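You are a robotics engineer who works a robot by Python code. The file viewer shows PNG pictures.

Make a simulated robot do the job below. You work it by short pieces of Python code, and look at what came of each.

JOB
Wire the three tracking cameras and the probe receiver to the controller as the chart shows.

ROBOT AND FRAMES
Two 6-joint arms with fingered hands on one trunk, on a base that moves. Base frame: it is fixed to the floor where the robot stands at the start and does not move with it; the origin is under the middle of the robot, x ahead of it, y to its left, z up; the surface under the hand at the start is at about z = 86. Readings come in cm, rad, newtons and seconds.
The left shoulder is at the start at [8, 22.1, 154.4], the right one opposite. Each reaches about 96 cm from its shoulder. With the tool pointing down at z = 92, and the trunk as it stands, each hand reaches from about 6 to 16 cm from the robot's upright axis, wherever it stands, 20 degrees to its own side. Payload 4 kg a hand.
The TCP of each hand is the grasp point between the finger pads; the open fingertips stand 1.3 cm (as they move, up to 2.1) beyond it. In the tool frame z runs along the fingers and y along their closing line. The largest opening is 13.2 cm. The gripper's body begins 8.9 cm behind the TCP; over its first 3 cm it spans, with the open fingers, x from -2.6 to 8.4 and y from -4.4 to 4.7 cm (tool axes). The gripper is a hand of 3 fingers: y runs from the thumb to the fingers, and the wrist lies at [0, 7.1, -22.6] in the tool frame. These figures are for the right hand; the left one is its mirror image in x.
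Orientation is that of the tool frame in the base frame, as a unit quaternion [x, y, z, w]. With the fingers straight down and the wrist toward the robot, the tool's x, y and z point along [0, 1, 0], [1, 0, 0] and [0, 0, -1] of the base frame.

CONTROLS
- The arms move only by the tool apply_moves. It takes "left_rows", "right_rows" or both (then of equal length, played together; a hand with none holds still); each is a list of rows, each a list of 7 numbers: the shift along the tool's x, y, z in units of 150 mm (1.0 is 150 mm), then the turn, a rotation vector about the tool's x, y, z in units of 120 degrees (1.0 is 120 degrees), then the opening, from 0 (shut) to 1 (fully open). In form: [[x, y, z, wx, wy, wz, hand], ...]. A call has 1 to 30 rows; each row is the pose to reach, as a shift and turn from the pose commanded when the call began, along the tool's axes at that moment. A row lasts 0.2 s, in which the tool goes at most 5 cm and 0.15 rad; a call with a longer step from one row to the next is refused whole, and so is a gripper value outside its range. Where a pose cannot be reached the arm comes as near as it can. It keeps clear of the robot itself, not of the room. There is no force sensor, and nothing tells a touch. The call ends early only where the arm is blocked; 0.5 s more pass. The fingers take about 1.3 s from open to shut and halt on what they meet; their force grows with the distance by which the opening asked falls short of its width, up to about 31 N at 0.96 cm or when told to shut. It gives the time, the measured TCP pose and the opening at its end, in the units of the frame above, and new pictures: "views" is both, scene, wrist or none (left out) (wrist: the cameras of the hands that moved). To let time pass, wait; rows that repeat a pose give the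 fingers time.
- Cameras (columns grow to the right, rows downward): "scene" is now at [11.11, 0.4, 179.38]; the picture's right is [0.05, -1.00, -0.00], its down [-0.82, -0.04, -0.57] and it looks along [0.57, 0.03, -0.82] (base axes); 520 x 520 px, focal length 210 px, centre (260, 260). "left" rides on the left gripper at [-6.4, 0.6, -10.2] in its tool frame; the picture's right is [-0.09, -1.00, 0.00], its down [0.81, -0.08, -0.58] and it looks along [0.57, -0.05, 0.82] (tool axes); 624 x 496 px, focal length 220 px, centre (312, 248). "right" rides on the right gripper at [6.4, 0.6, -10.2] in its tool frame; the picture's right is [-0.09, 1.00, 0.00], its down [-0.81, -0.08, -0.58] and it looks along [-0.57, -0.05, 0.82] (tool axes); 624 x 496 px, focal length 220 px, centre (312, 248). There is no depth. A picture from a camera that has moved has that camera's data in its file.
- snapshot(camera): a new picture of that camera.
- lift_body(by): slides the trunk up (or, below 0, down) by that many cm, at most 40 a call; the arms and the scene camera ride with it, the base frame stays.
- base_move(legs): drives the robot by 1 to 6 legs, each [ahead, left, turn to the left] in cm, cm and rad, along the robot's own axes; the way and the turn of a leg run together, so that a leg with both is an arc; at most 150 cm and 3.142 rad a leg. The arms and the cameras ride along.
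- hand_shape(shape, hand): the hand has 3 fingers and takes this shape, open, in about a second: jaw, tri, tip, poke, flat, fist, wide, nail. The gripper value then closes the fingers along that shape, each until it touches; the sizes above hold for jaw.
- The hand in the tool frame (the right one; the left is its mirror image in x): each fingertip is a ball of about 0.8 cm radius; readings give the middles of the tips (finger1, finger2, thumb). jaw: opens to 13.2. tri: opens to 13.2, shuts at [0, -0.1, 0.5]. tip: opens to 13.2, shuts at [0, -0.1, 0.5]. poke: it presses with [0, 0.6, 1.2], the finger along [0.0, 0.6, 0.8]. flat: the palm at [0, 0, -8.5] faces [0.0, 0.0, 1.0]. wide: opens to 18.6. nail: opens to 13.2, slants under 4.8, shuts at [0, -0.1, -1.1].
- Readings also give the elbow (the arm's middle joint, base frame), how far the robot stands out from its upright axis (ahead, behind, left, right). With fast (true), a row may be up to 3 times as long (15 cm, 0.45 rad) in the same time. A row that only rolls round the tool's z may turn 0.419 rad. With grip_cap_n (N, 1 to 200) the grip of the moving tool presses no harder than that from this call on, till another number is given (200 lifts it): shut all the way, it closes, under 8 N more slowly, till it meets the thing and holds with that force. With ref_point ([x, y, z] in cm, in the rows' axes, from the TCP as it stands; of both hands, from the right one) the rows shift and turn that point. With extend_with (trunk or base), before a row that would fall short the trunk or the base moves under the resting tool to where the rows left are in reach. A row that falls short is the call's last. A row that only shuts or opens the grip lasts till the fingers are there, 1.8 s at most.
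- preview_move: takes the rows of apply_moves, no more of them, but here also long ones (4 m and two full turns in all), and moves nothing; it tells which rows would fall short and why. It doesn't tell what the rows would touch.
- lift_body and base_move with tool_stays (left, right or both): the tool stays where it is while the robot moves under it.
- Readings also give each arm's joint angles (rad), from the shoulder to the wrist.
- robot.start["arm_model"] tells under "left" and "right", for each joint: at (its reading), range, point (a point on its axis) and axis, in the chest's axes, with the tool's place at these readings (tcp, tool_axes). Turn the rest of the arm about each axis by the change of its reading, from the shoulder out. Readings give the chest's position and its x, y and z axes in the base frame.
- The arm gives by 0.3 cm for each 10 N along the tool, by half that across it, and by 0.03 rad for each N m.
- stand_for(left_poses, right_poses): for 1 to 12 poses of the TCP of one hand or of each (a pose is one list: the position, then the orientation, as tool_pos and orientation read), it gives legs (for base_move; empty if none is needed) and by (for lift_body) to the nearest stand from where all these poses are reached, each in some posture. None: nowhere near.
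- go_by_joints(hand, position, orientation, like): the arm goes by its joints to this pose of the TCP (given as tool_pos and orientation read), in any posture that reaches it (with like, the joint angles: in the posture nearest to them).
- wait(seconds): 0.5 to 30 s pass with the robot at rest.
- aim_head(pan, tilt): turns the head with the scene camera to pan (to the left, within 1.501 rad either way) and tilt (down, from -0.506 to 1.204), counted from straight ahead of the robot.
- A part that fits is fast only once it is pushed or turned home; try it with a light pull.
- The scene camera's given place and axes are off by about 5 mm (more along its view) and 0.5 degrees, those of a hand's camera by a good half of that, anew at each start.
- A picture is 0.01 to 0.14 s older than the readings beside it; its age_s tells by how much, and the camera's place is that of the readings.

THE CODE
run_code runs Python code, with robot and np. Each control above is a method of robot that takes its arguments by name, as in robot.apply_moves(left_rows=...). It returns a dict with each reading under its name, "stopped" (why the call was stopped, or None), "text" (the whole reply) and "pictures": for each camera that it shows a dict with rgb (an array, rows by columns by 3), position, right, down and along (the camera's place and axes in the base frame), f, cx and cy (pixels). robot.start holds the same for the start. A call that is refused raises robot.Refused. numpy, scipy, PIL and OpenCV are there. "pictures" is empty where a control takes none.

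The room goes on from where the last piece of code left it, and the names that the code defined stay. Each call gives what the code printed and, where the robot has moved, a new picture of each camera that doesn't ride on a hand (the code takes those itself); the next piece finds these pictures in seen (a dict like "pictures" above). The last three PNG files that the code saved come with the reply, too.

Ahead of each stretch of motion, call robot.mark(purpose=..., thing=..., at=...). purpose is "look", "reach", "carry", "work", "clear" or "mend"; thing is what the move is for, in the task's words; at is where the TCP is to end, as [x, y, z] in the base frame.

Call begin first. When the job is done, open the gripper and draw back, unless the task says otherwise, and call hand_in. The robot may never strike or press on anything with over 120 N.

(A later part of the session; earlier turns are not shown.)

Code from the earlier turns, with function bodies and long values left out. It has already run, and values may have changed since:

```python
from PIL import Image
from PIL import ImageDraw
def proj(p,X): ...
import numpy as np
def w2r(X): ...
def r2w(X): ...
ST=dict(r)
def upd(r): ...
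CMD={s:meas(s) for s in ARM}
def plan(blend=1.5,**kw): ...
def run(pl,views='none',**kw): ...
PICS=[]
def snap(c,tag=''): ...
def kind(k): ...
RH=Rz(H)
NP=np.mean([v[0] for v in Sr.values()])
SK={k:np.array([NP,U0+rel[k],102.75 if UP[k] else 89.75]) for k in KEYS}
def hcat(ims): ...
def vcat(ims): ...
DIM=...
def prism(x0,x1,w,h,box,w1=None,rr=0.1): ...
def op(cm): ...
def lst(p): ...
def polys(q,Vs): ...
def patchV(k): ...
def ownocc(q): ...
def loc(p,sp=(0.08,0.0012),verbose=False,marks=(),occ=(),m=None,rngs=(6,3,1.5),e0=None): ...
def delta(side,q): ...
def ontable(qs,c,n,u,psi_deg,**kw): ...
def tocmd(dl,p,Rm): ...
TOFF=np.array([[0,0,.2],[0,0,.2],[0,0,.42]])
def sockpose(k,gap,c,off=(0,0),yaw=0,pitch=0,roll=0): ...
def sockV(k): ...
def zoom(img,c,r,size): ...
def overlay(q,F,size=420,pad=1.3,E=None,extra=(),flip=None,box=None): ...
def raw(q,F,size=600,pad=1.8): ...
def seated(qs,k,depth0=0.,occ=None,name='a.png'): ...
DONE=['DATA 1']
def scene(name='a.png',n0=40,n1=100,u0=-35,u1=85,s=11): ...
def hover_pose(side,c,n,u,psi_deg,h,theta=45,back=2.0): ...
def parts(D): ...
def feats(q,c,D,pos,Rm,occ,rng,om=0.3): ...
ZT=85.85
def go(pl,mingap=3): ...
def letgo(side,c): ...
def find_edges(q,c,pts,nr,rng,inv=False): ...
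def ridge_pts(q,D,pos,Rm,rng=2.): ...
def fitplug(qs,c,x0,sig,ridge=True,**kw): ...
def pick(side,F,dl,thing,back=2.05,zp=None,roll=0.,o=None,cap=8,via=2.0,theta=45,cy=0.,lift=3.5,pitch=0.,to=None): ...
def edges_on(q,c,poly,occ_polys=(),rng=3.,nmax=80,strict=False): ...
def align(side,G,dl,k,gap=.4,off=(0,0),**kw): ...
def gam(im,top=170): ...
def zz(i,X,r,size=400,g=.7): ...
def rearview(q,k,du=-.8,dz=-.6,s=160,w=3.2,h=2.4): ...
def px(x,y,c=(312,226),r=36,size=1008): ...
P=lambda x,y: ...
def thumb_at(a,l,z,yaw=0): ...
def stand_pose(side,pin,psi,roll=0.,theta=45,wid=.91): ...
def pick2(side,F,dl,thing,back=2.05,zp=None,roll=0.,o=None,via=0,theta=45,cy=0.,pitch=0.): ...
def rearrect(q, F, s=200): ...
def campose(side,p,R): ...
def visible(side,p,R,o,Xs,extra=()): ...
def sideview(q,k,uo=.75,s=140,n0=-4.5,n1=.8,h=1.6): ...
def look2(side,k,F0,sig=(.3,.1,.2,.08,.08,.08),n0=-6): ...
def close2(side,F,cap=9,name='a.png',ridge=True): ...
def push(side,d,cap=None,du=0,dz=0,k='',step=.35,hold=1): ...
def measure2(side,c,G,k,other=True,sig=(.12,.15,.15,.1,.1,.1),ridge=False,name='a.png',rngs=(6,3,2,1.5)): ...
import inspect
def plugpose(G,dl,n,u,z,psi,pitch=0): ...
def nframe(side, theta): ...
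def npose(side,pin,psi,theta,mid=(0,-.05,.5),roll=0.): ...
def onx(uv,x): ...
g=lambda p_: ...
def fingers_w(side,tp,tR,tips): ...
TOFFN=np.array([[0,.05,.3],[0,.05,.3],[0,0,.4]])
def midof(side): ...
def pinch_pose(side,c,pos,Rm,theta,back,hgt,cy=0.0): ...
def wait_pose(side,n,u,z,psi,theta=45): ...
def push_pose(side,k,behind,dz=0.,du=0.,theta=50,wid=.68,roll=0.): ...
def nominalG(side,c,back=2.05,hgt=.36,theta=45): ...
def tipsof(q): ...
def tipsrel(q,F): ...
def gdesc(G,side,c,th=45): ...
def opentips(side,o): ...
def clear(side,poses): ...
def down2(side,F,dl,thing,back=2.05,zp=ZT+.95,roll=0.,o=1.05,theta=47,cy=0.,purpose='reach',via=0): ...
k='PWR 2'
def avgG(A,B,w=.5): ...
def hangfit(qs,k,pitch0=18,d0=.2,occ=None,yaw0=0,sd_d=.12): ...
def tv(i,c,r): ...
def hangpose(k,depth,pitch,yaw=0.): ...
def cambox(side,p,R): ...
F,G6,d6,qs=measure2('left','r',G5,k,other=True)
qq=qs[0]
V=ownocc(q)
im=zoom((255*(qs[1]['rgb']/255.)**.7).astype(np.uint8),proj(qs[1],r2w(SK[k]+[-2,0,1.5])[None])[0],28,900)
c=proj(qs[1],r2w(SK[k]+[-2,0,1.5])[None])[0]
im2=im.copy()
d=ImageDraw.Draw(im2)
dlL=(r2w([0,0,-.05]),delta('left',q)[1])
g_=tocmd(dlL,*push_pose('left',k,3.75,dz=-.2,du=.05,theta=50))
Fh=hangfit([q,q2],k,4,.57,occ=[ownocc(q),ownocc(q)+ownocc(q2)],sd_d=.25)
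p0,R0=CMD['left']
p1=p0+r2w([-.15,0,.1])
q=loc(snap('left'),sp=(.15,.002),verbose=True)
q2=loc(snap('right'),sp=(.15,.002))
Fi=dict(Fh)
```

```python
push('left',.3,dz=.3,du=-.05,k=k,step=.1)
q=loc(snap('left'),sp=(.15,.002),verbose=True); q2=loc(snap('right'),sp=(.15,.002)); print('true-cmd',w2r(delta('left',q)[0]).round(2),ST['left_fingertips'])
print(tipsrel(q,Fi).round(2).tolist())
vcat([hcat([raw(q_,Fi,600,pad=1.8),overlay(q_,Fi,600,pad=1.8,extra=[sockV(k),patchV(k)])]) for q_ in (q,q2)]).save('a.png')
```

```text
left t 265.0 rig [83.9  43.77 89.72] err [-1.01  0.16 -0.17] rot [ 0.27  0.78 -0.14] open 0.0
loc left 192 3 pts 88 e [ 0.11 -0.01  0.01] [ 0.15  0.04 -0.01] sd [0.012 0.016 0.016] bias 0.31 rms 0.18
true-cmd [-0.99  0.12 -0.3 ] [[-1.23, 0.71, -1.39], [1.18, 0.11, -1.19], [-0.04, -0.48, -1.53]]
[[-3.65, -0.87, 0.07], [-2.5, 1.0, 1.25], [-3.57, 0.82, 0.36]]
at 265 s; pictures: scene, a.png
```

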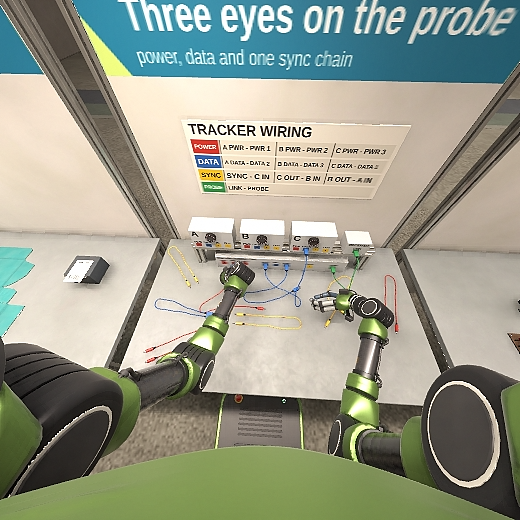

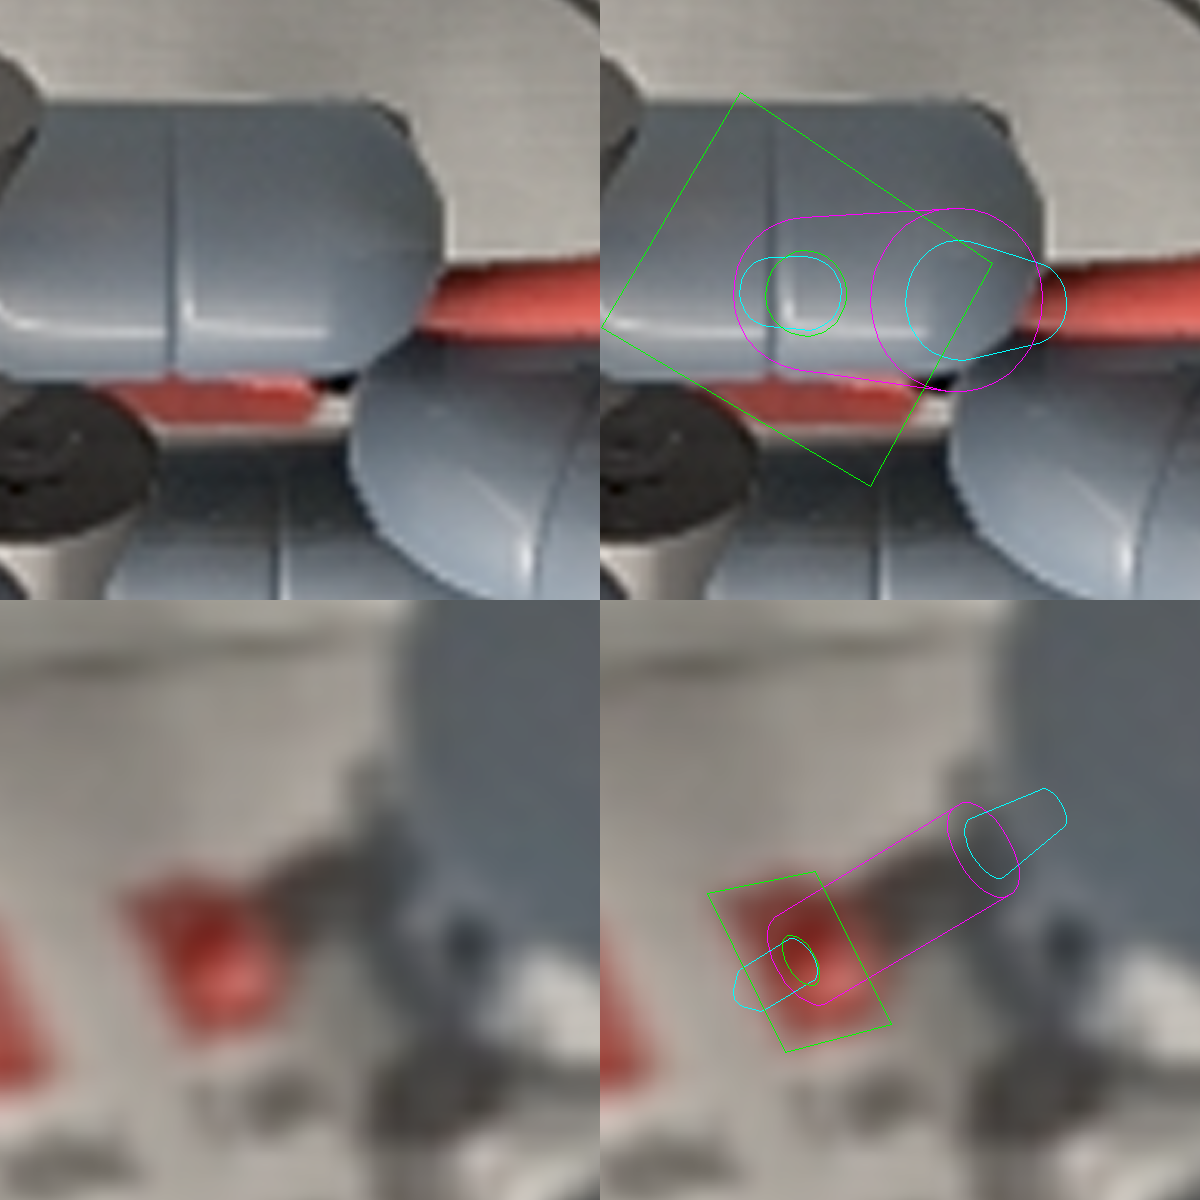

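```python
push('left',-1.35,dz=-.3,k=k,step=.35)
q=loc(snap('left'),sp=(.15,.002)); print('true-cmd',w2r(delta('left',q)[0]).round(2),ST['left_fingertips'],tipsrel(q,Fi).round(2).tolist())
p0,R0=CMD['left']; p1,R1=wait_pose('left',78.5,42,94.5,-12,40)
robot.mark(purpose='clear',thing='red power plug in PWR 2',at=lst(p1))
go(plan(blend=.8,left=[(p0+r2w([0,0,.05]),R0,op(1.0),.5),(p0+r2w([-1.2,0,1.5]),R0,op(1.8),.5),(p1,R1,op(1.8),.8)]))
q=loc(snap('left'),sp=(.15,.002),verbose=True); q2=loc(snap('right'),sp=(.15,.002))
Fs=seated([q,q2],k,.1,occ=[ownocc(q),ownocc(q)+ownocc(q2)])
vcat([sideview(q,k,uo=0,s=140),sideview(q2,k,uo=0,s=140)]).save('b.png')
```

```text
left t 266.7 rig [83.58 43.73 89.56] err [ 0.02  0.12 -0.03] rot [0.06 0.19 0.04] open 0.0
true-cmd [-0.03  0.02  0.03] [[-1.21, 0.9, -1.1], [1.17, 0.25, -1.2], [0.07, -0.45, -1.31]] [[-3.73, -1.11, 0.0], [-2.87, 0.78, 1.33], [-3.73, 0.76, 0.32]]
left rows 6 min margin [1.57 1.23 0.93 2.16 0.53 2.23] max step 0.14 end q [-0.29  0.07  0.    1.63 -0.66 -1.48 -0.78]
arm gap 22.9
left t 269.2 rig [79.4  42.   94.41] err [-0.04 -0.12  0.15] rot [0.22 0.14 0.04] open 1.69
loc left 195 11 pts 460 e [ 0.15 -0.12 -0.12] [-0.04  0.12  0.15] sd [0.005 0.008 0.012] bias 0.06 rms 0.11
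r mid [84.8  43.17 89.75] ypr [ 2.4  0.7 -0.1] sd [0.08 0.02 0.02] [0.9 1.2 1.7] n [45, 9] rms 0.3 bias [0.07 0.  ] bw 0.69
PWR 2 body front to panel: gap 0.24 +- 0.08
at 269 s; pictures: scene, a.png, b.png
```

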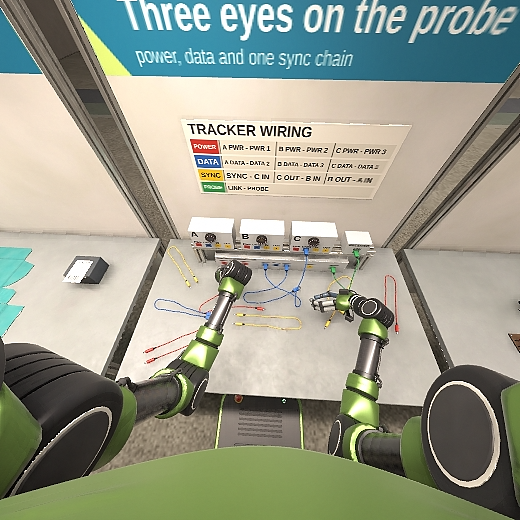

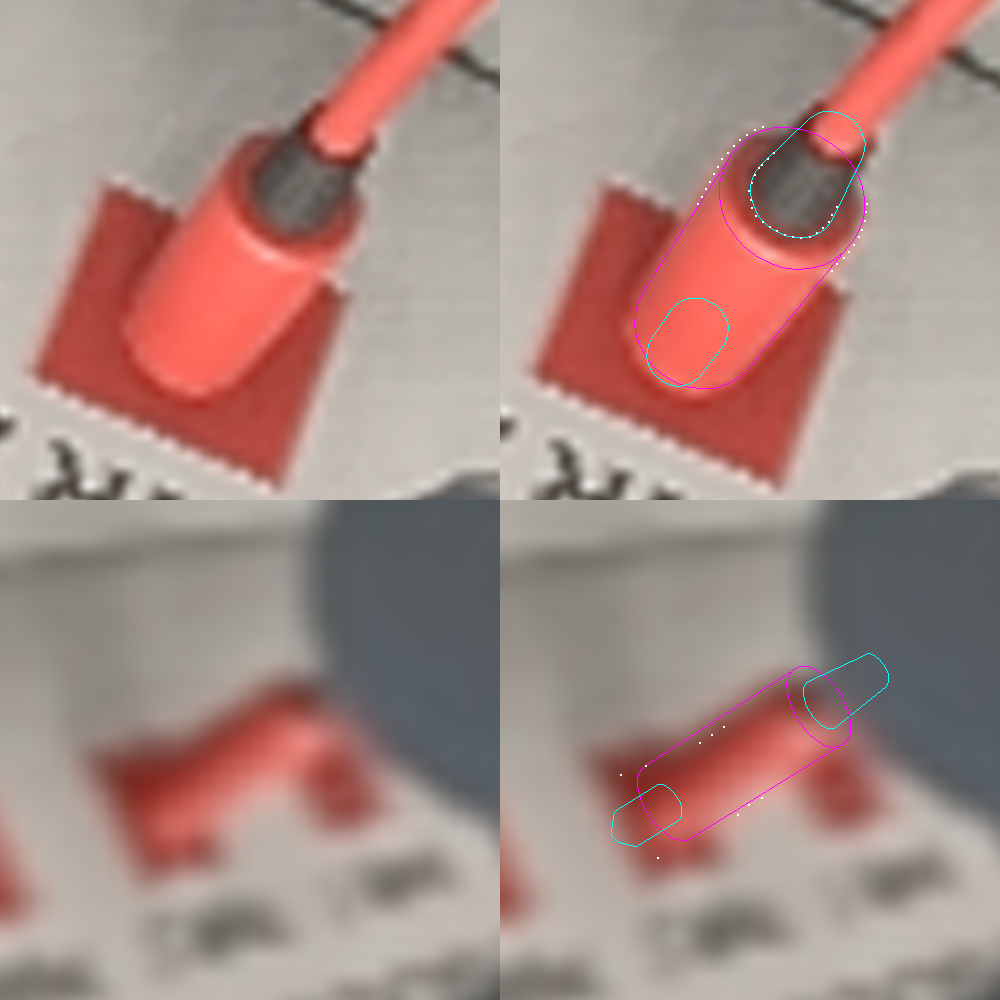

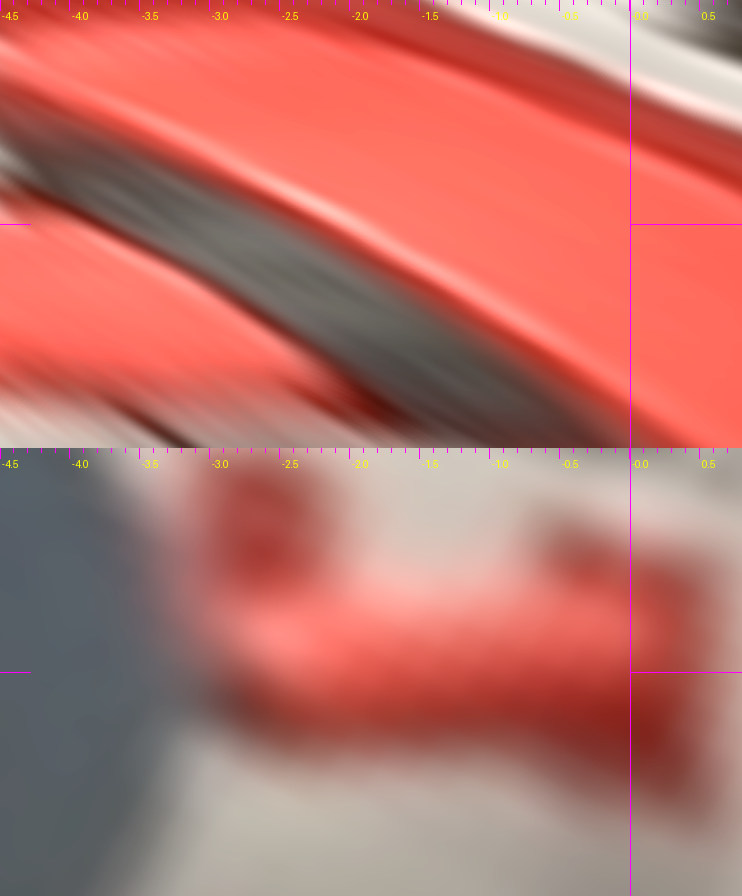

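```python
qa=[loc(PICS[i],sp=(.15,.002)) for i in (157,160,161,164)]
Fd=fitplug(qa,'r',[82.1,34.8,ZT+.57,np.radians(-57.5),0,0],[1,1,.05,.3,.005,.001],occ=[ownocc(q_) for q_ in qa],sb=.15,dims=[.3,.1,.1],ridge=False)
vcat([hcat([raw(q_,Fd,450,pad=1.3) for q_ in qa]),hcat([overlay(q_,Fd,450,pad=1.3,E=E) for q_,E in zip(qa,Fd['E'])])]).save('a.png')
Fi=dict(Fd); Fi['pos'],Fi['R']=sockpose(k,-.95,'r')
hcat([raw(q,Fi,800,pad=1.3),overlay(q,Fi,800,pad=1.3,extra=[patchV(k)])]).save('b.png')
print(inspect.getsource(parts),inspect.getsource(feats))
```

```text
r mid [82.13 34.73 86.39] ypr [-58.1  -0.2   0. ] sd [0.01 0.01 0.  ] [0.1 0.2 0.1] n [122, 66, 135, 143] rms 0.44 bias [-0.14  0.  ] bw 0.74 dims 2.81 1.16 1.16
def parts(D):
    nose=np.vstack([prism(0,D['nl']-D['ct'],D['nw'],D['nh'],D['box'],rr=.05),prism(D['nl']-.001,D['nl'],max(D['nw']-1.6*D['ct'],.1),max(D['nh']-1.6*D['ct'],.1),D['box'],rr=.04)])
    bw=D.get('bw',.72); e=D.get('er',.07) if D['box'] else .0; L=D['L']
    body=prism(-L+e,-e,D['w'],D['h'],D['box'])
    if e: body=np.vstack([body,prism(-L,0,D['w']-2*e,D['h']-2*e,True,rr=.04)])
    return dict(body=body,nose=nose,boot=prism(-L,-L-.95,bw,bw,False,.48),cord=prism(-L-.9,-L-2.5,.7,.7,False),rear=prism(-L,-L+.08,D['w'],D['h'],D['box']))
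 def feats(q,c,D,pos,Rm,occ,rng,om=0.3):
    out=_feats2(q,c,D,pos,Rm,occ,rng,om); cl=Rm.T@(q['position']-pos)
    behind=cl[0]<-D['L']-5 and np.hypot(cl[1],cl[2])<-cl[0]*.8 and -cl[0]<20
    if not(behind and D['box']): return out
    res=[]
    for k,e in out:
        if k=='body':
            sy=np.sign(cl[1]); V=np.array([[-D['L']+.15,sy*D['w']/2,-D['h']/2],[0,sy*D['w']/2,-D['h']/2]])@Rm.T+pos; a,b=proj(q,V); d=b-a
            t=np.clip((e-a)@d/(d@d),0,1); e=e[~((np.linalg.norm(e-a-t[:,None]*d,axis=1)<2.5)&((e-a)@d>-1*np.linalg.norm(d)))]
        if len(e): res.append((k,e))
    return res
at 269 s; pictures: a.png, b.png
```

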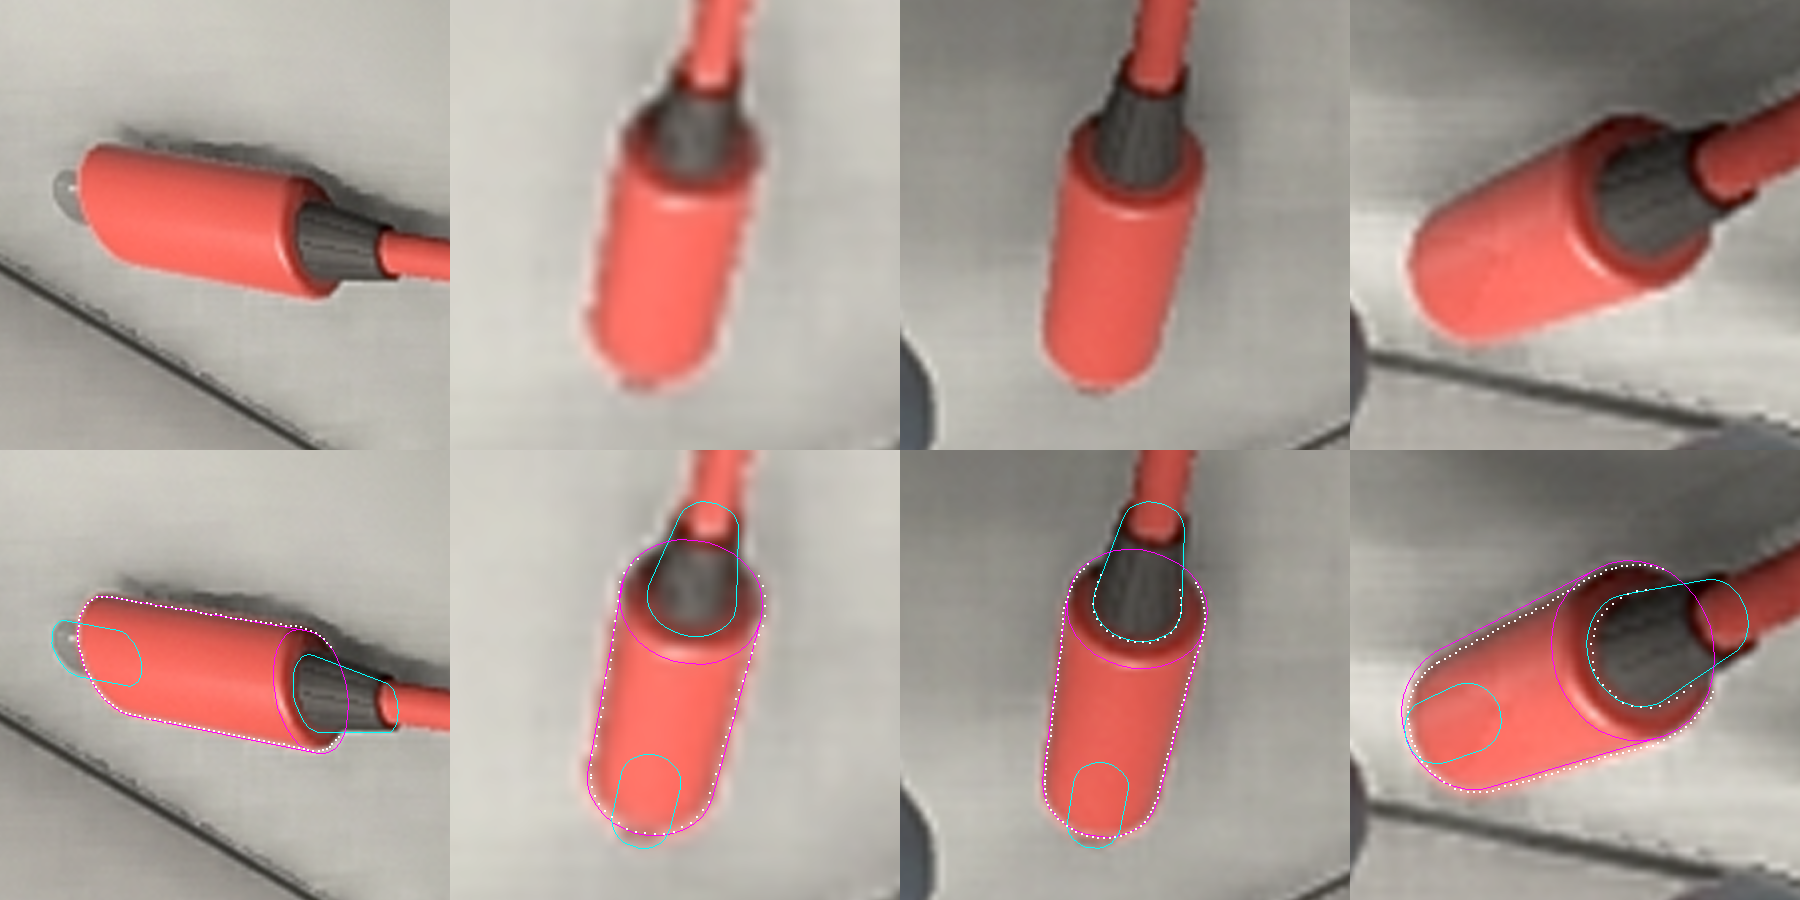

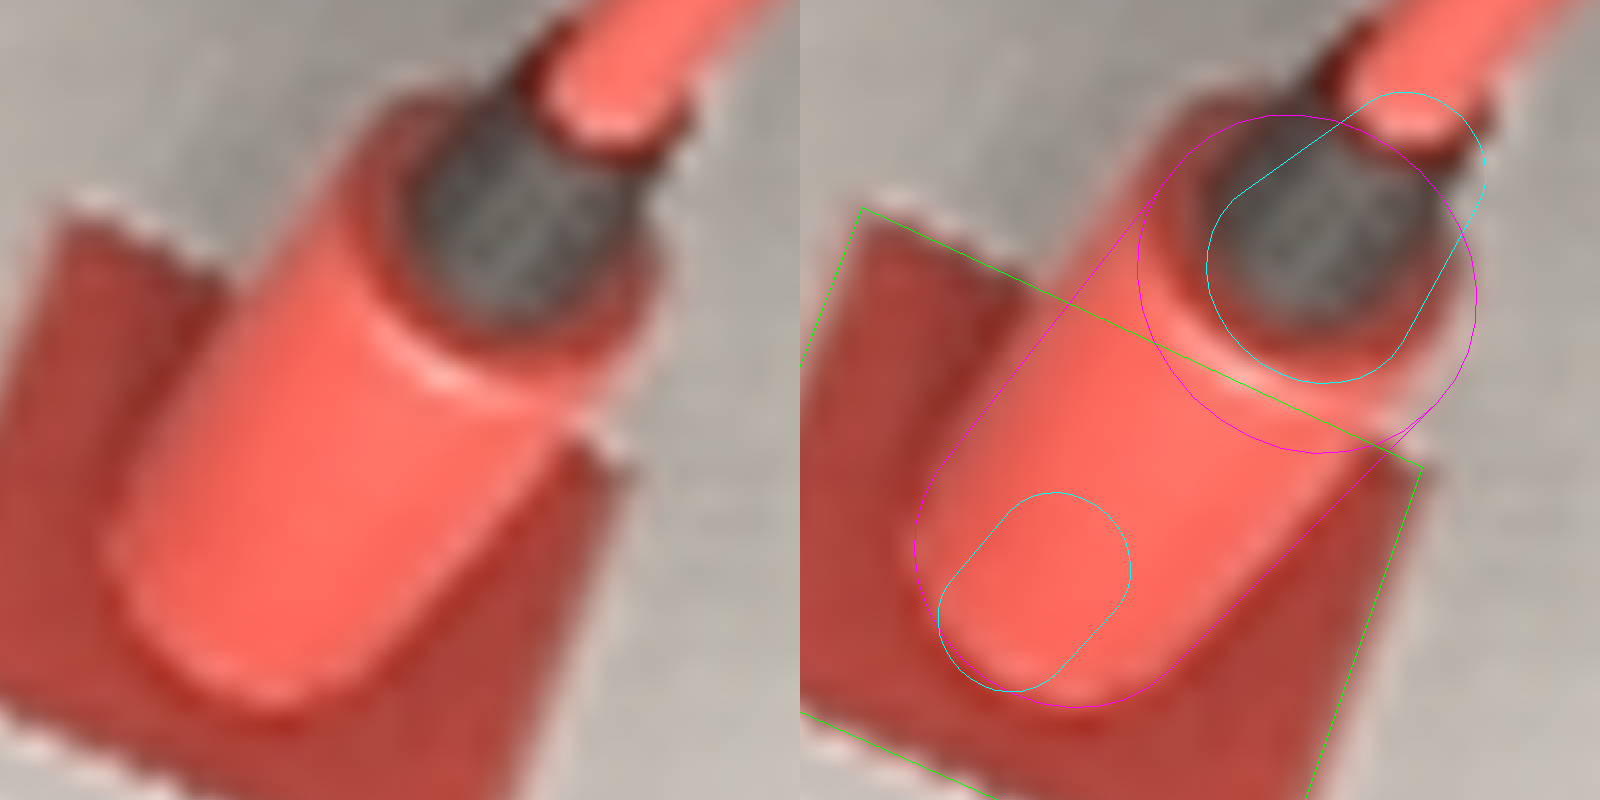

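```python
DONE.append('PWR 2')
def parts(D):
    nose=np.vstack([prism(0,D['nl']-D['ct'],D['nw'],D['nh'],D['box'],rr=.05),prism(D['nl']-.001,D['nl'],max(D['nw']-1.6*D['ct'],.1),max(D['nh']-1.6*D['ct'],.1),D['box'],rr=.04)])
    bw=D.get('bw',.72); L=D['L']
    if D['box']:
        e=D.get('er',.07); body=np.vstack([prism(-L+e,-e,D['w'],D['h'],True),prism(-L,0,D['w']-2*e,D['h']-2*e,True,rr=.04)])
    else:
        e=D.get('er',0.); body=np.vstack([prism(-L+e*a,-e*a,D['w']-2*e*b,D['h']-2*e*b,False) for a,b in((1,0),(.293,.293),(0,1))])
    return dict(body=body,nose=nose,boot=prism(-L,-L-D.get('bl',.95),bw,bw,False,.48),cord=prism(-L-.9,-L-2.5,.7,.7,False),rear=prism(-L,-L+.08,D['w'],D['h'],D['box']))
D0=dict(DIM['r'])
for er in (0.001,.08,.14,.2):
    DIM['r']['er']=er; print(er)
    for q_ in qa: fitplug([q_],'r',[82.1,34.8,ZT+.57,np.radians(-57.5),0,0],[1,1,.01,.3,.005,.001],occ=[ownocc(q_)],sb=.02,dims=[.3,.1,.1],ridge=False)
DIM['r']=D0
```

```text
0.001
r mid [82.08 34.74 86.42] ypr [-57.7  -0.   -0. ] sd [0.01 0.01 0.01] [0.3 0.3 0.1] n [123] rms 0.14 bias [-0.1  0. ] bw 0.72 dims 2.76 1.15 1.15
r mid [82.07 34.83 86.42] ypr [-58.1  -0.   -0. ] sd [0.02 0.04 0.01] [0.5 0.3 0.1] n [66] rms 0.15 bias [-0.1  0. ] bw 0.72 dims 2.86 1.16 1.16
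r mid [82.11 34.74 86.42] ypr [-58.   -0.1   0. ] sd [0.01 0.01 0.01] [0.2 0.3 0.1] n [136] rms 0.13 bias [-0.1  0. ] bw 0.74 dims 2.78 1.16 1.16
r mid [82.14 34.8  86.42] ypr [-57.1  -0.1   0. ] sd [0.02 0.02 0.01] [0.3 0.3 0.1] n [142] rms 0.16 bias [-0.1  0. ] bw 0.74 dims 2.86 1.14 1.14
0.08
r mid [82.07 34.74 86.42] ypr [-57.7  -0.   -0. ] sd [0.02 0.01 0.01] [0.3 0.3 0.1] n [122] rms 0.15 bias [-0.1  0. ] bw 0.72 dims 2.88 1.16 1.16
r mid [82.07 34.83 86.42] ypr [-58.1  -0.   -0. ] sd [0.03 0.04 0.01] [0.5 0.3 0.1] n [64] rms 0.15 bias [-0.1  0. ] bw 0.72 dims 2.99 1.16 1.16
r mid [82.12 34.73 86.42] ypr [-58.   -0.1   0. ] sd [0.01 0.01 0.01] [0.2 0.3 0.1] n [135] rms 0.15 bias [-0.1  0. ] bw 0.75 dims 2.88 1.16 1.16
r mid [82.15 34.78 86.42] ypr [-57.   -0.2   0. ] sd [0.02 0.02 0.01] [0.3 0.3 0.1] n [142] rms 0.18 bias [-0.1  0. ] bw 0.75 dims 2.97 1.14 1.14
0.14
r mid [82.07 34.74 86.42] ypr [-57.7   0.   -0. ] sd [0.02 0.01 0.01] [0.3 0.3 0.1] n [122] rms 0.17 bias [-0.1  0. ] bw 0.72 dims 2.97 1.16 1.16
r mid [82.07 34.82 86.42] ypr [-58.2   0.   -0. ] sd [0.02 0.03 0.01] [0.5 0.3 0.1] n [66] rms 0.15 bias [-0.1  0. ] bw 0.72 dims 3.07 1.16 1.16
r mid [82.14 34.71 86.42] ypr [-58.   -0.1   0. ] sd [0.01 0.02 0.01] [0.2 0.3 0.1] n [131] rms 0.2 bias [-0.1  0. ] bw 0.76 dims 2.94 1.16 1.16
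r mid [82.16 34.77 86.42] ypr [-57.1  -0.2   0. ] sd [0.02 0.02 0.01] [0.3 0.3 0.1] n [140] rms 0.23 bias [-0.1  0. ] bw 0.77 dims 3.06 1.15 1.15
0.2
r mid [82.07 34.75 86.42] ypr [-57.7   0.   -0. ] sd [0.02 0.01 0.01] [0.3 0.3 0.1] n [121] rms 0.2 bias [-0.1  0. ] bw 0.72 dims 3.07 1.16 1.16
r mid [82.07 34.82 86.42] ypr [-58.2   0.    0. ] sd [0.02 0.03 0.01] [0.5 0.3 0.1] n [66] rms 0.15 bias [-0.1  0. ] bw 0.72 dims 3.17 1.16 1.16
r mid [82.15 34.69 86.42] ypr [-58.   -0.1  -0. ] sd [0.01 0.02 0.01] [0.2 0.3 0.1] n [128] rms 0.27 bias [-0.1  0. ] bw 0.76 dims 2.99 1.16 1.16
r mid [82.17 34.75 86.42] ypr [-57.1  -0.2  -0. ] sd [0.02 0.02 0.01] [0.3 0.3 0.1] n [136] rms 0.28 bias [-0.1  0. ] bw 0.78 dims 3.13 1.15 1.15
at 269 s; pictures: none, as the robot has not moved
```

```python
DIM['r'].update(L=2.9,w=1.16,h=1.16,er=.07,bw=.74,bl=.88,nl=.92); DIM['y'].update(L=2.9,er=.07,bw=.74,bl=.88,nl=1.36)
def fingercaps(side,p,R,tips):
    out=[]; tips=np.array(tips); nail=tips[2][2]<-.4
    for i,t in enumerate(tips+(TOFFN if nail else TOFF)):
        if nail: j1=t+([0,2.05,-.8] if i<2 else [0,-1.7,-1.4]); j2=t+([0,3.6,-4.] if i<2 else [0,-3.9,-3.8])
        else: j1=t+([0,1.5,-1.7] if i<2 else [0,-1.3,-1.75]); j2=t+([0,2.5,-5.] if i<2 else [0,-2.9,-5.1])
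        j3=np.array([t[0],2.9 if i<2 else -2.9,-8.8])
        for a,b,ra,rb in ((t,j1,.86,1.05 if i<2 else .9),(j1,j2,1.0,1.25),(j2,j3,1.2,1.2)):
            for s in np.linspace(0,1,7): out.append(np.r_[R@(a+(b-a)*s)+p,ra+(rb-ra)*s,i])
    return np.array(out)
def plugcaps(k):
    r=.85 if kind(k)=='b' else .6; X=[[-x,0,0,r] for x in np.linspace(.3,2.6,6)]+[[-3.2,0,0,.37],[-3.7,0,0,.28]]
    return np.array([np.r_[r2w(SK[k]+v[:3]),v[3]] for v in map(np.array,X)]),np.array([np.r_[r2w(SK[k]+[-3.8-x,0,-x*x/12]),.22] for x in np.linspace(.3,6,10)])
def nbclear(side,k,p,R,tips,others):
    C=fingercaps(side,p,R,tips); o={}
    for k2 in others:
        if k2==k or np.linalg.norm(SK[k2]-SK[k])>9: continue
        o[k2]=[round(float((np.linalg.norm(C[:,None,:3]-A[None,:,:3],axis=2)-C[:,None,3]-A[None,:,3]).min()),2) for A in plugcaps(k2)]
    return o,'panel',round(float(NP-((C[:,:3]@RH)[:,0]+C[:,3]).max()),2)
def griptips(side,shape,w=1.16):
    sx=1 if side=='right' else -1
    return [[sx*1.2,1.1,-1.],[-sx*1.2,.3,-1.35],[0,-.88,-1.3]] if shape=='nail' else [[sx*1.2,1.3,.65],[-sx*1.2,.1,.45],[0,-1.25,.45]]
for th in (45,52):
  for roll in (0,10,20):
    pos,Rm=sockpose('B DATA',-1.29,'b',roll=np.radians(roll)); p_,R_=pinch_pose('left','r',pos,Rm,th,2.25,.25)
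    print(th,roll,nbclear('left','B DATA',p_,R_,griptips('left','nail'),['B PWR','B IN']))
qsn=scene('a.png')
Fb=ontable([q2],'r',65.2,28.7,-97); hcat([raw(q2,Fb,500,pad=2),overlay(q2,Fb,500,pad=2,E=Fb['E'][0])]).save('b.png')
```

```text
45 0 ({'B PWR': [0.55, 0.39], 'B IN': [0.09, 1.45]}, 'panel', 0.01)
45 10 ({'B PWR': [1.01, 0.99], 'B IN': [-0.45, 0.94]}, 'panel', 0.01)
45 20 ({'B PWR': [1.45, 1.52], 'B IN': [-0.94, 0.46]}, 'panel', 0.01)
52 0 ({'B PWR': [0.44, 0.12], 'B IN': [0.1, 1.31]}, 'panel', 0.34)
52 10 ({'B PWR': [0.84, 0.72], 'B IN': [-0.45, 0.74]}, 'panel', 0.34)
52 20 ({'B PWR': [1.31, 1.29], 'B IN': [-0.95, 0.2]}, 'panel', 0.34)
r mid [65.28 28.65 86.43] ypr [-96.2   0.    0. ] sd [0.04 0.31 0.01] [1.4 0.3 0.1] n [18] rms 0.14 bias [-0.1   0.08] bw 0.74
at 269 s; pictures: a.png, b.png
```

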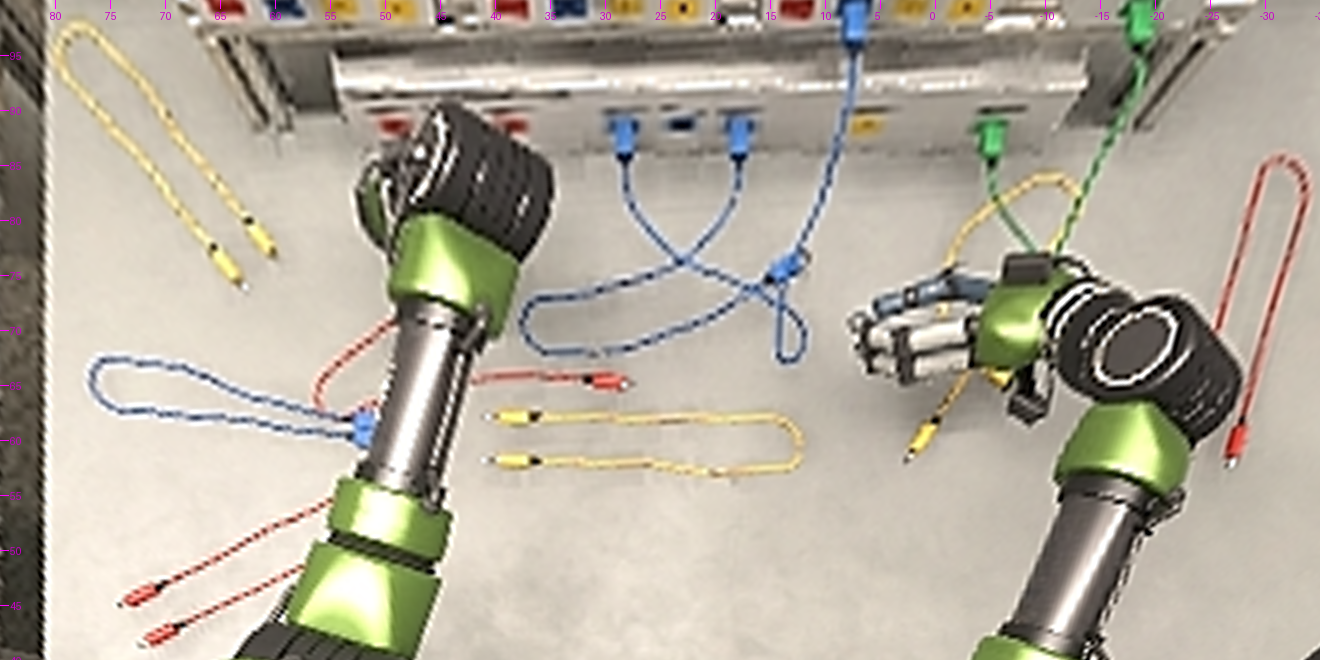

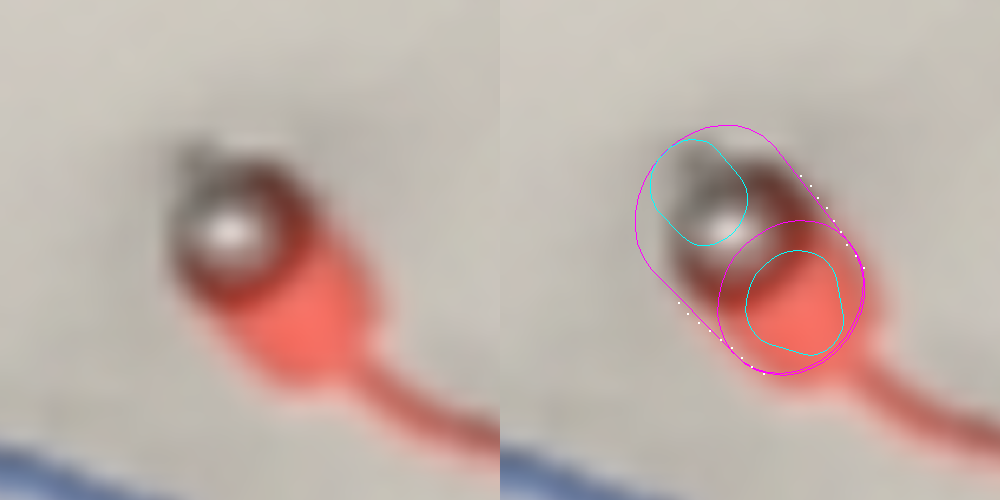

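```python
def hover(side,c,n,u,psi,thing,h=1.9,theta=48,via=(),o=1.6,back=2.35,other=None,mingap=3,purpose='reach',blend=1.2):
    p1,R1=hover_pose(side,c,n,u,psi,h,theta=theta,back=back)
    w=list(via)+[(p1+[0,0,1.5],R1,op(o),.9),(p1,R1,op(o),.5)]
    pl=plan(blend=blend,**{side:w},**(other or {})); print(clear(side,pl[side][::3]))
    robot.mark(purpose=purpose,thing=thing,at=lst(p1))
    if not go(pl,mingap): return None,None,None
    q=loc(snap(side,'hover'),sp=(.15,.002),verbose=True); dl=delta(side,q); print('true-cmd',w2r(dl[0]).round(2))
    F=ontable([q],c,n,u,psi,rngs=(14,8,5,3,2,1.5)); print(tipsrel(q,F).round(2).tolist())
    hcat([Image.fromarray(q['rgb']).resize((880,700)),overlay(q,F,700,pad=2.2,E=F['E'][0])]).save('a.png'); return F,dl,q
Fr,dlL,q=hover('left','r',65.4,29.7,-96,'red power plug for B PWR',via=[(*wait_pose('left',71,35,94,-60,46),op(1.7),1.)])
```

```text
('max n', [80.5, 76.4, 74.4, 73.3, 72.0], 'min z', [7.58, 7.34, 7.07, 5.06, 2.47])
left rows 14 min margin [1.58 0.99 0.74 2.21 0.57 0.48] max step 0.17 end q [-0.14 -0.11  0.    1.61  0.46 -0.85 -2.52]
arm gap 19.0
left t 272.4 rig [65.79 29.63 88.62] err [ 0.08 -0.02  0.18] rot [-0.01  0.09  0.01] open 1.55
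loc left 198 6 pts 203 e [ 0.14  0.04 -0.14] [-0.07 -0.    0.12] sd [0.052 0.015 0.029] bias 0.01 rms 0.09
true-cmd [ 0.15 -0.17  0.04]
r mid [65.38 29.75 86.43] ypr [-95.3  -0.1   0. ] sd [0.01 0.04 0.01] [0.2 0.2 0.1] n [139] rms 0.23 bias [-0.25  0.  ] bw 0.76
[[-2.01, -1.6, 2.36], [-0.54, -0.5, 3.92], [-2.43, 1.95, 2.03]]
at 272 s; pictures: scene, a.png
```

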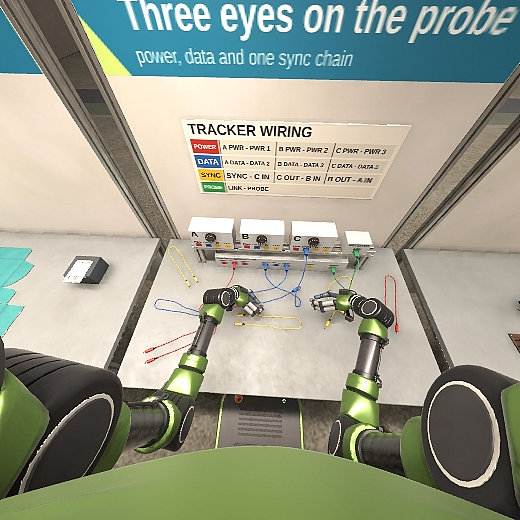

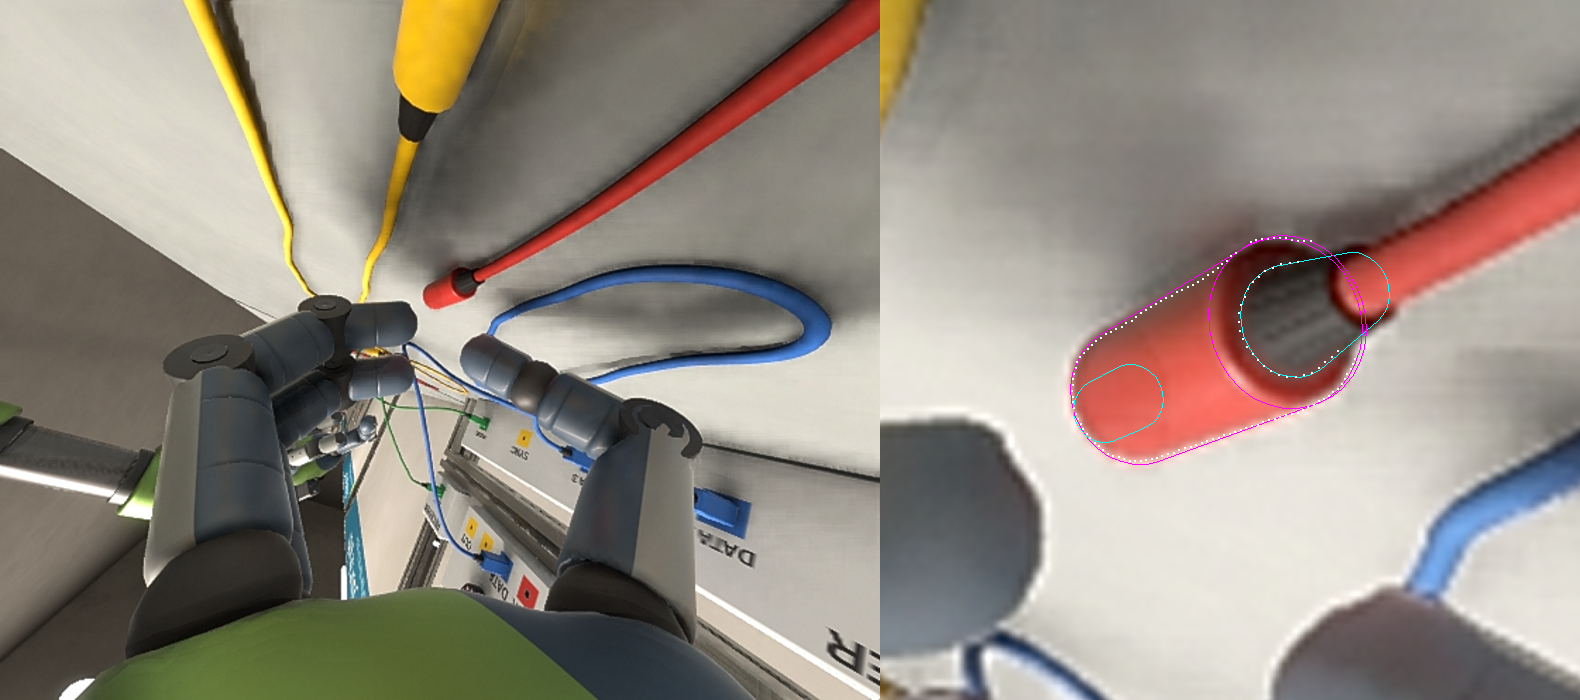

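```python
q=down2('left',Fr,dlL,'red power plug for B PWR',back=2.4,zp=ZT+.45,o=.95,theta=48)
F1=ontable([q],'r',*Fr['x'][:2],np.degrees(Fr['x'][3])); print('rel plug',tipsrel(q,F1).round(2).tolist())
hcat([raw(q,F1,700,pad=2.4),overlay(q,F1,700,pad=2.4,E=F1['E'][0])]).save('a.png')
```

```text
left t 273.9 rig [65.55 29.87 86.47] err [ 0.01 -0.06  0.33] rot [ 0.22 -0.11  0.03] open 0.94
loc left 199 6 pts 178 e [ 0.14  0.12 -0.13] [-0.06 -0.01  0.08] sd [0.06  0.017 0.027] bias 0.02 rms 0.09
tips [[-1.16, 1.35, -1.23], [1.15, 1.08, -1.26], [0.05, -1.04, -1.4]] rel plug [[-2.41, -1.51, 0.3], [-1.19, -0.19, 1.78], [-2.59, 1.21, 0.37]] true-cmd [ 0.15 -0.13  0.29]
r mid [65.15 29.91 86.43] ypr [-95.2  -0.   -0. ] sd [0.02 0.07 0.01] [0.8 0.3 0.1] n [77] rms 0.27 bias [-0.06  0.  ] bw 0.74
rel plug [[-2.27, -1.26, 0.3], [-1.05, 0.05, 1.78], [-2.45, 1.45, 0.37]]
at 274 s; pictures: scene, a.png
```

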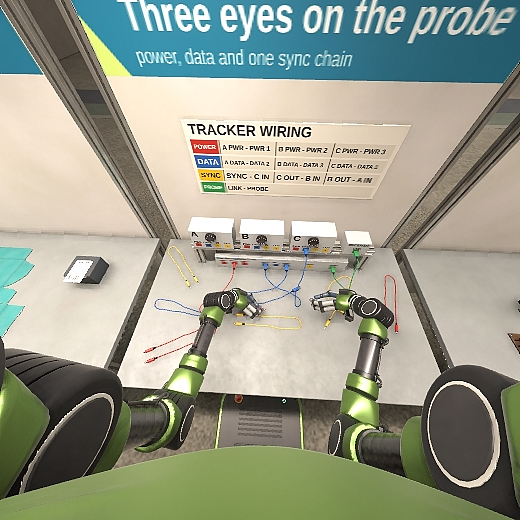

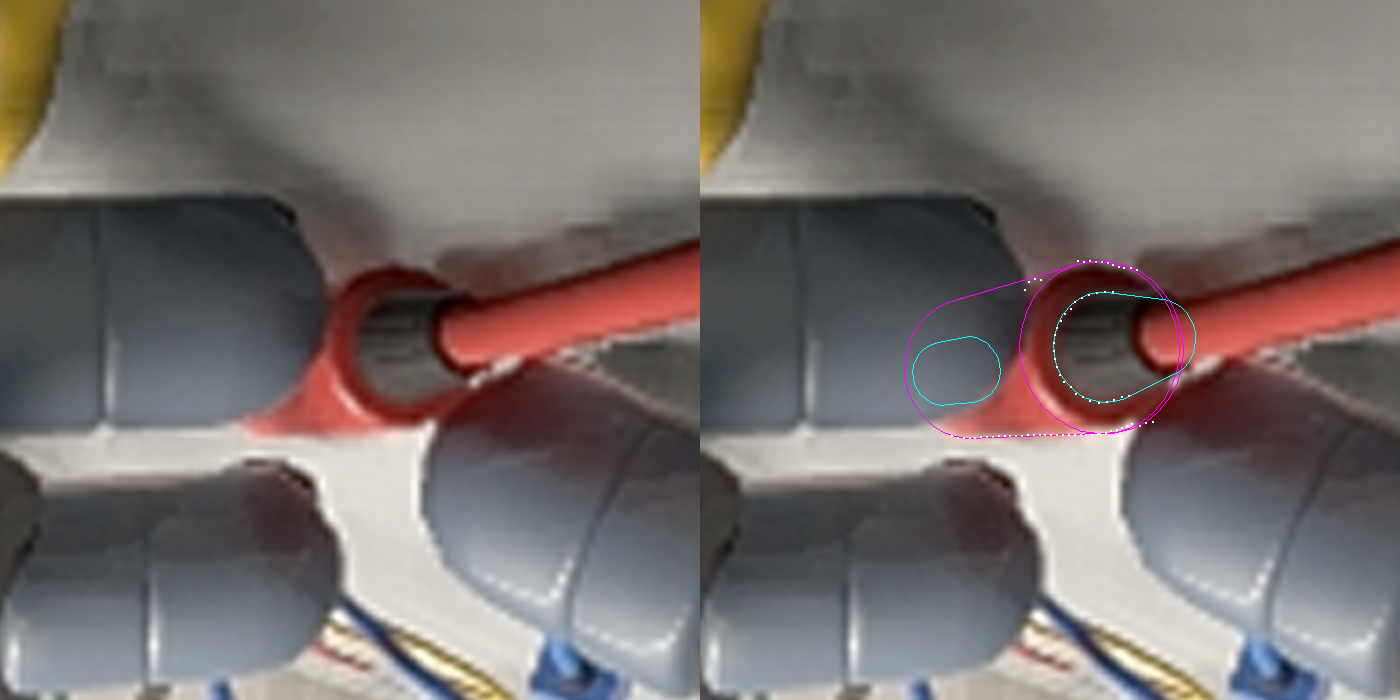

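```python
Fc,GL,qc=close2('left',F1,cap=12,ridge=False); print(ST['left_opening'],w2r(delta('left',qc)[0]).round(2))
hcat([raw(qc,Fc,700,pad=2.4),overlay(qc,Fc,700,pad=2.4,E=Fc['E'][0])]).save('a.png')
```

```text
left t 274.8 rig [65.68 29.95 86.46] err [0.13 0.02 0.32] rot [ 0.18 -0.2   0.07] open 0.16
r mid [65.23 29.89 86.44] ypr [-90.7  -0.4  -0. ] sd [0.02 0.08 0.02] [0.6 0.3 0.1] n [69] rms 0.29 bias [-0.12  0.  ] bw 0.72
[[-1.16, 1.4, -1.2], [1.22, 0.19, -0.99], [0.03, -1.04, -1.2]] tips rel plug [[-2.43, -1.22, 0.3], [-1.14, 0.87, 1.37], [-2.29, 1.53, 0.23]]
front face from pinch [ 2.38 -0.13 -0.26] yaw,pitch,roll [ 4.6 -3.3  0.1]
0.16 [ 0.25 -0.06  0.31]
at 275 s; pictures: scene, a.png
```

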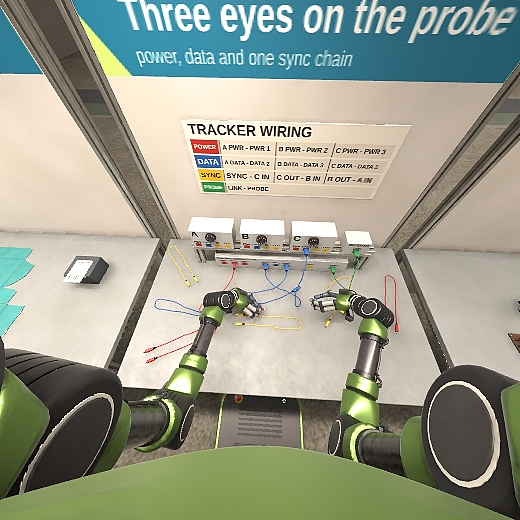

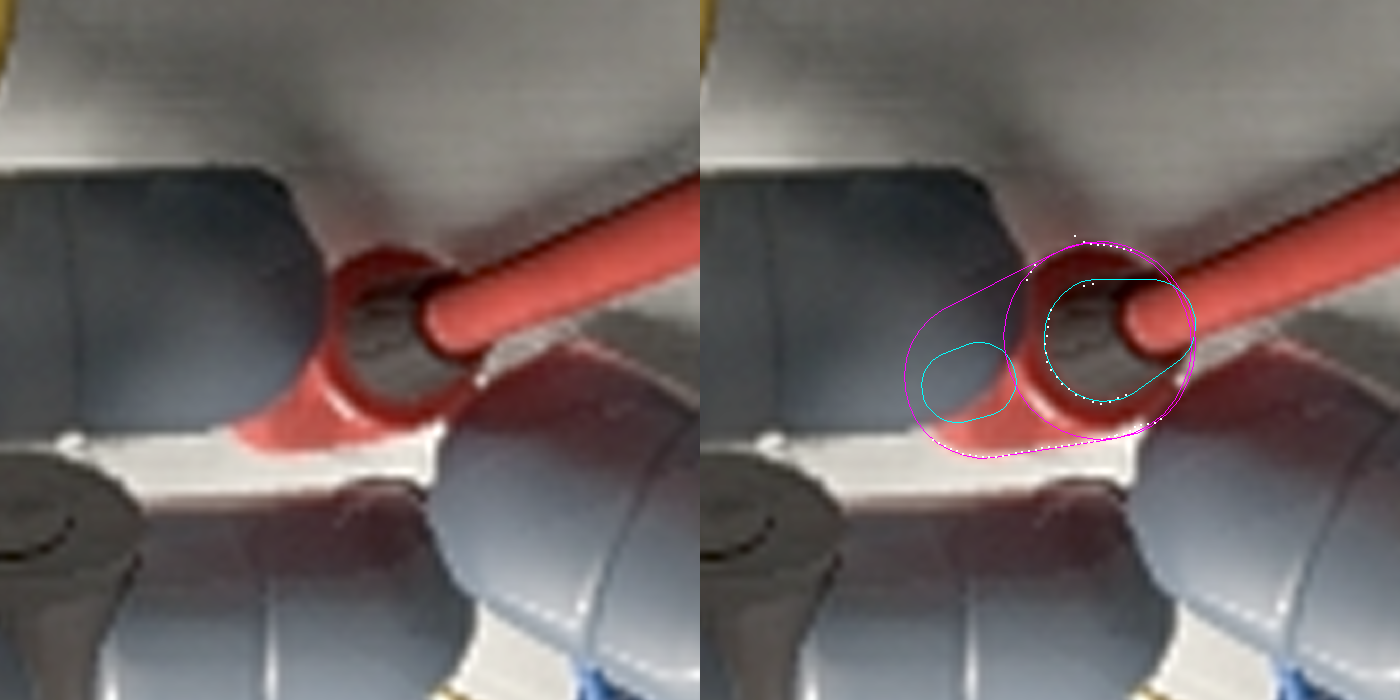

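```python
p0,R0=CMD['left']; robot.mark(purpose='carry',thing='red power plug to B PWR',at=lst(p0+[0,0,3.2]))
run({'left':[(p0+[0,0,h],R0,0.) for h in (.12,.25,.4,.7,1.3,2.1,2.8,3.2)]})
F,GL2,dlL,qs=measure2('left','r',GL,None,other=False); print(ST['left_opening'])
hcat([raw(qs[0],F,700,pad=2.4),overlay(qs[0],F,700,pad=2.4,E=F['E'][0])]).save('a.png')
```

```text
left t 276.9 rig [65.46 29.87 89.44] err [-0.08 -0.05  0.1 ] rot [ 0.18  0.03 -0.03] open 0.0
loc left 201 5 pts 172 e [ 0.01  0.03 -0.09] [-0.07  0.01  0.06] sd [0.042 0.021 0.039] bias -0.0 rms 0.07
r mid [65.23 29.82 89.41] ypr [-74.1   4.6  -0. ] sd [0.03 0.12 0.03] [0.6 0.7 0. ] n [50] rms 0.33 bias [-0.19  0.  ] bw 0.75
front face from pinch [ 2.26  0.5  -0.  ] yaw,pitch,roll [21.2  1.8  1. ] tips rel [[-2.64, -1.2, 0.04], [-1.01, 0.43, 1.37], [-1.94, 1.08, 0.31]]
true-cmd [ 0.02 -0.15 -0.05] [ 0.09 -0.14  0.03] tips [[-1.24, 1.4, -0.92], [1.18, 0.32, -1.2], [-0.02, -0.6, -1.29]]
0.0
at 277 s; pictures: scene, a.png
```

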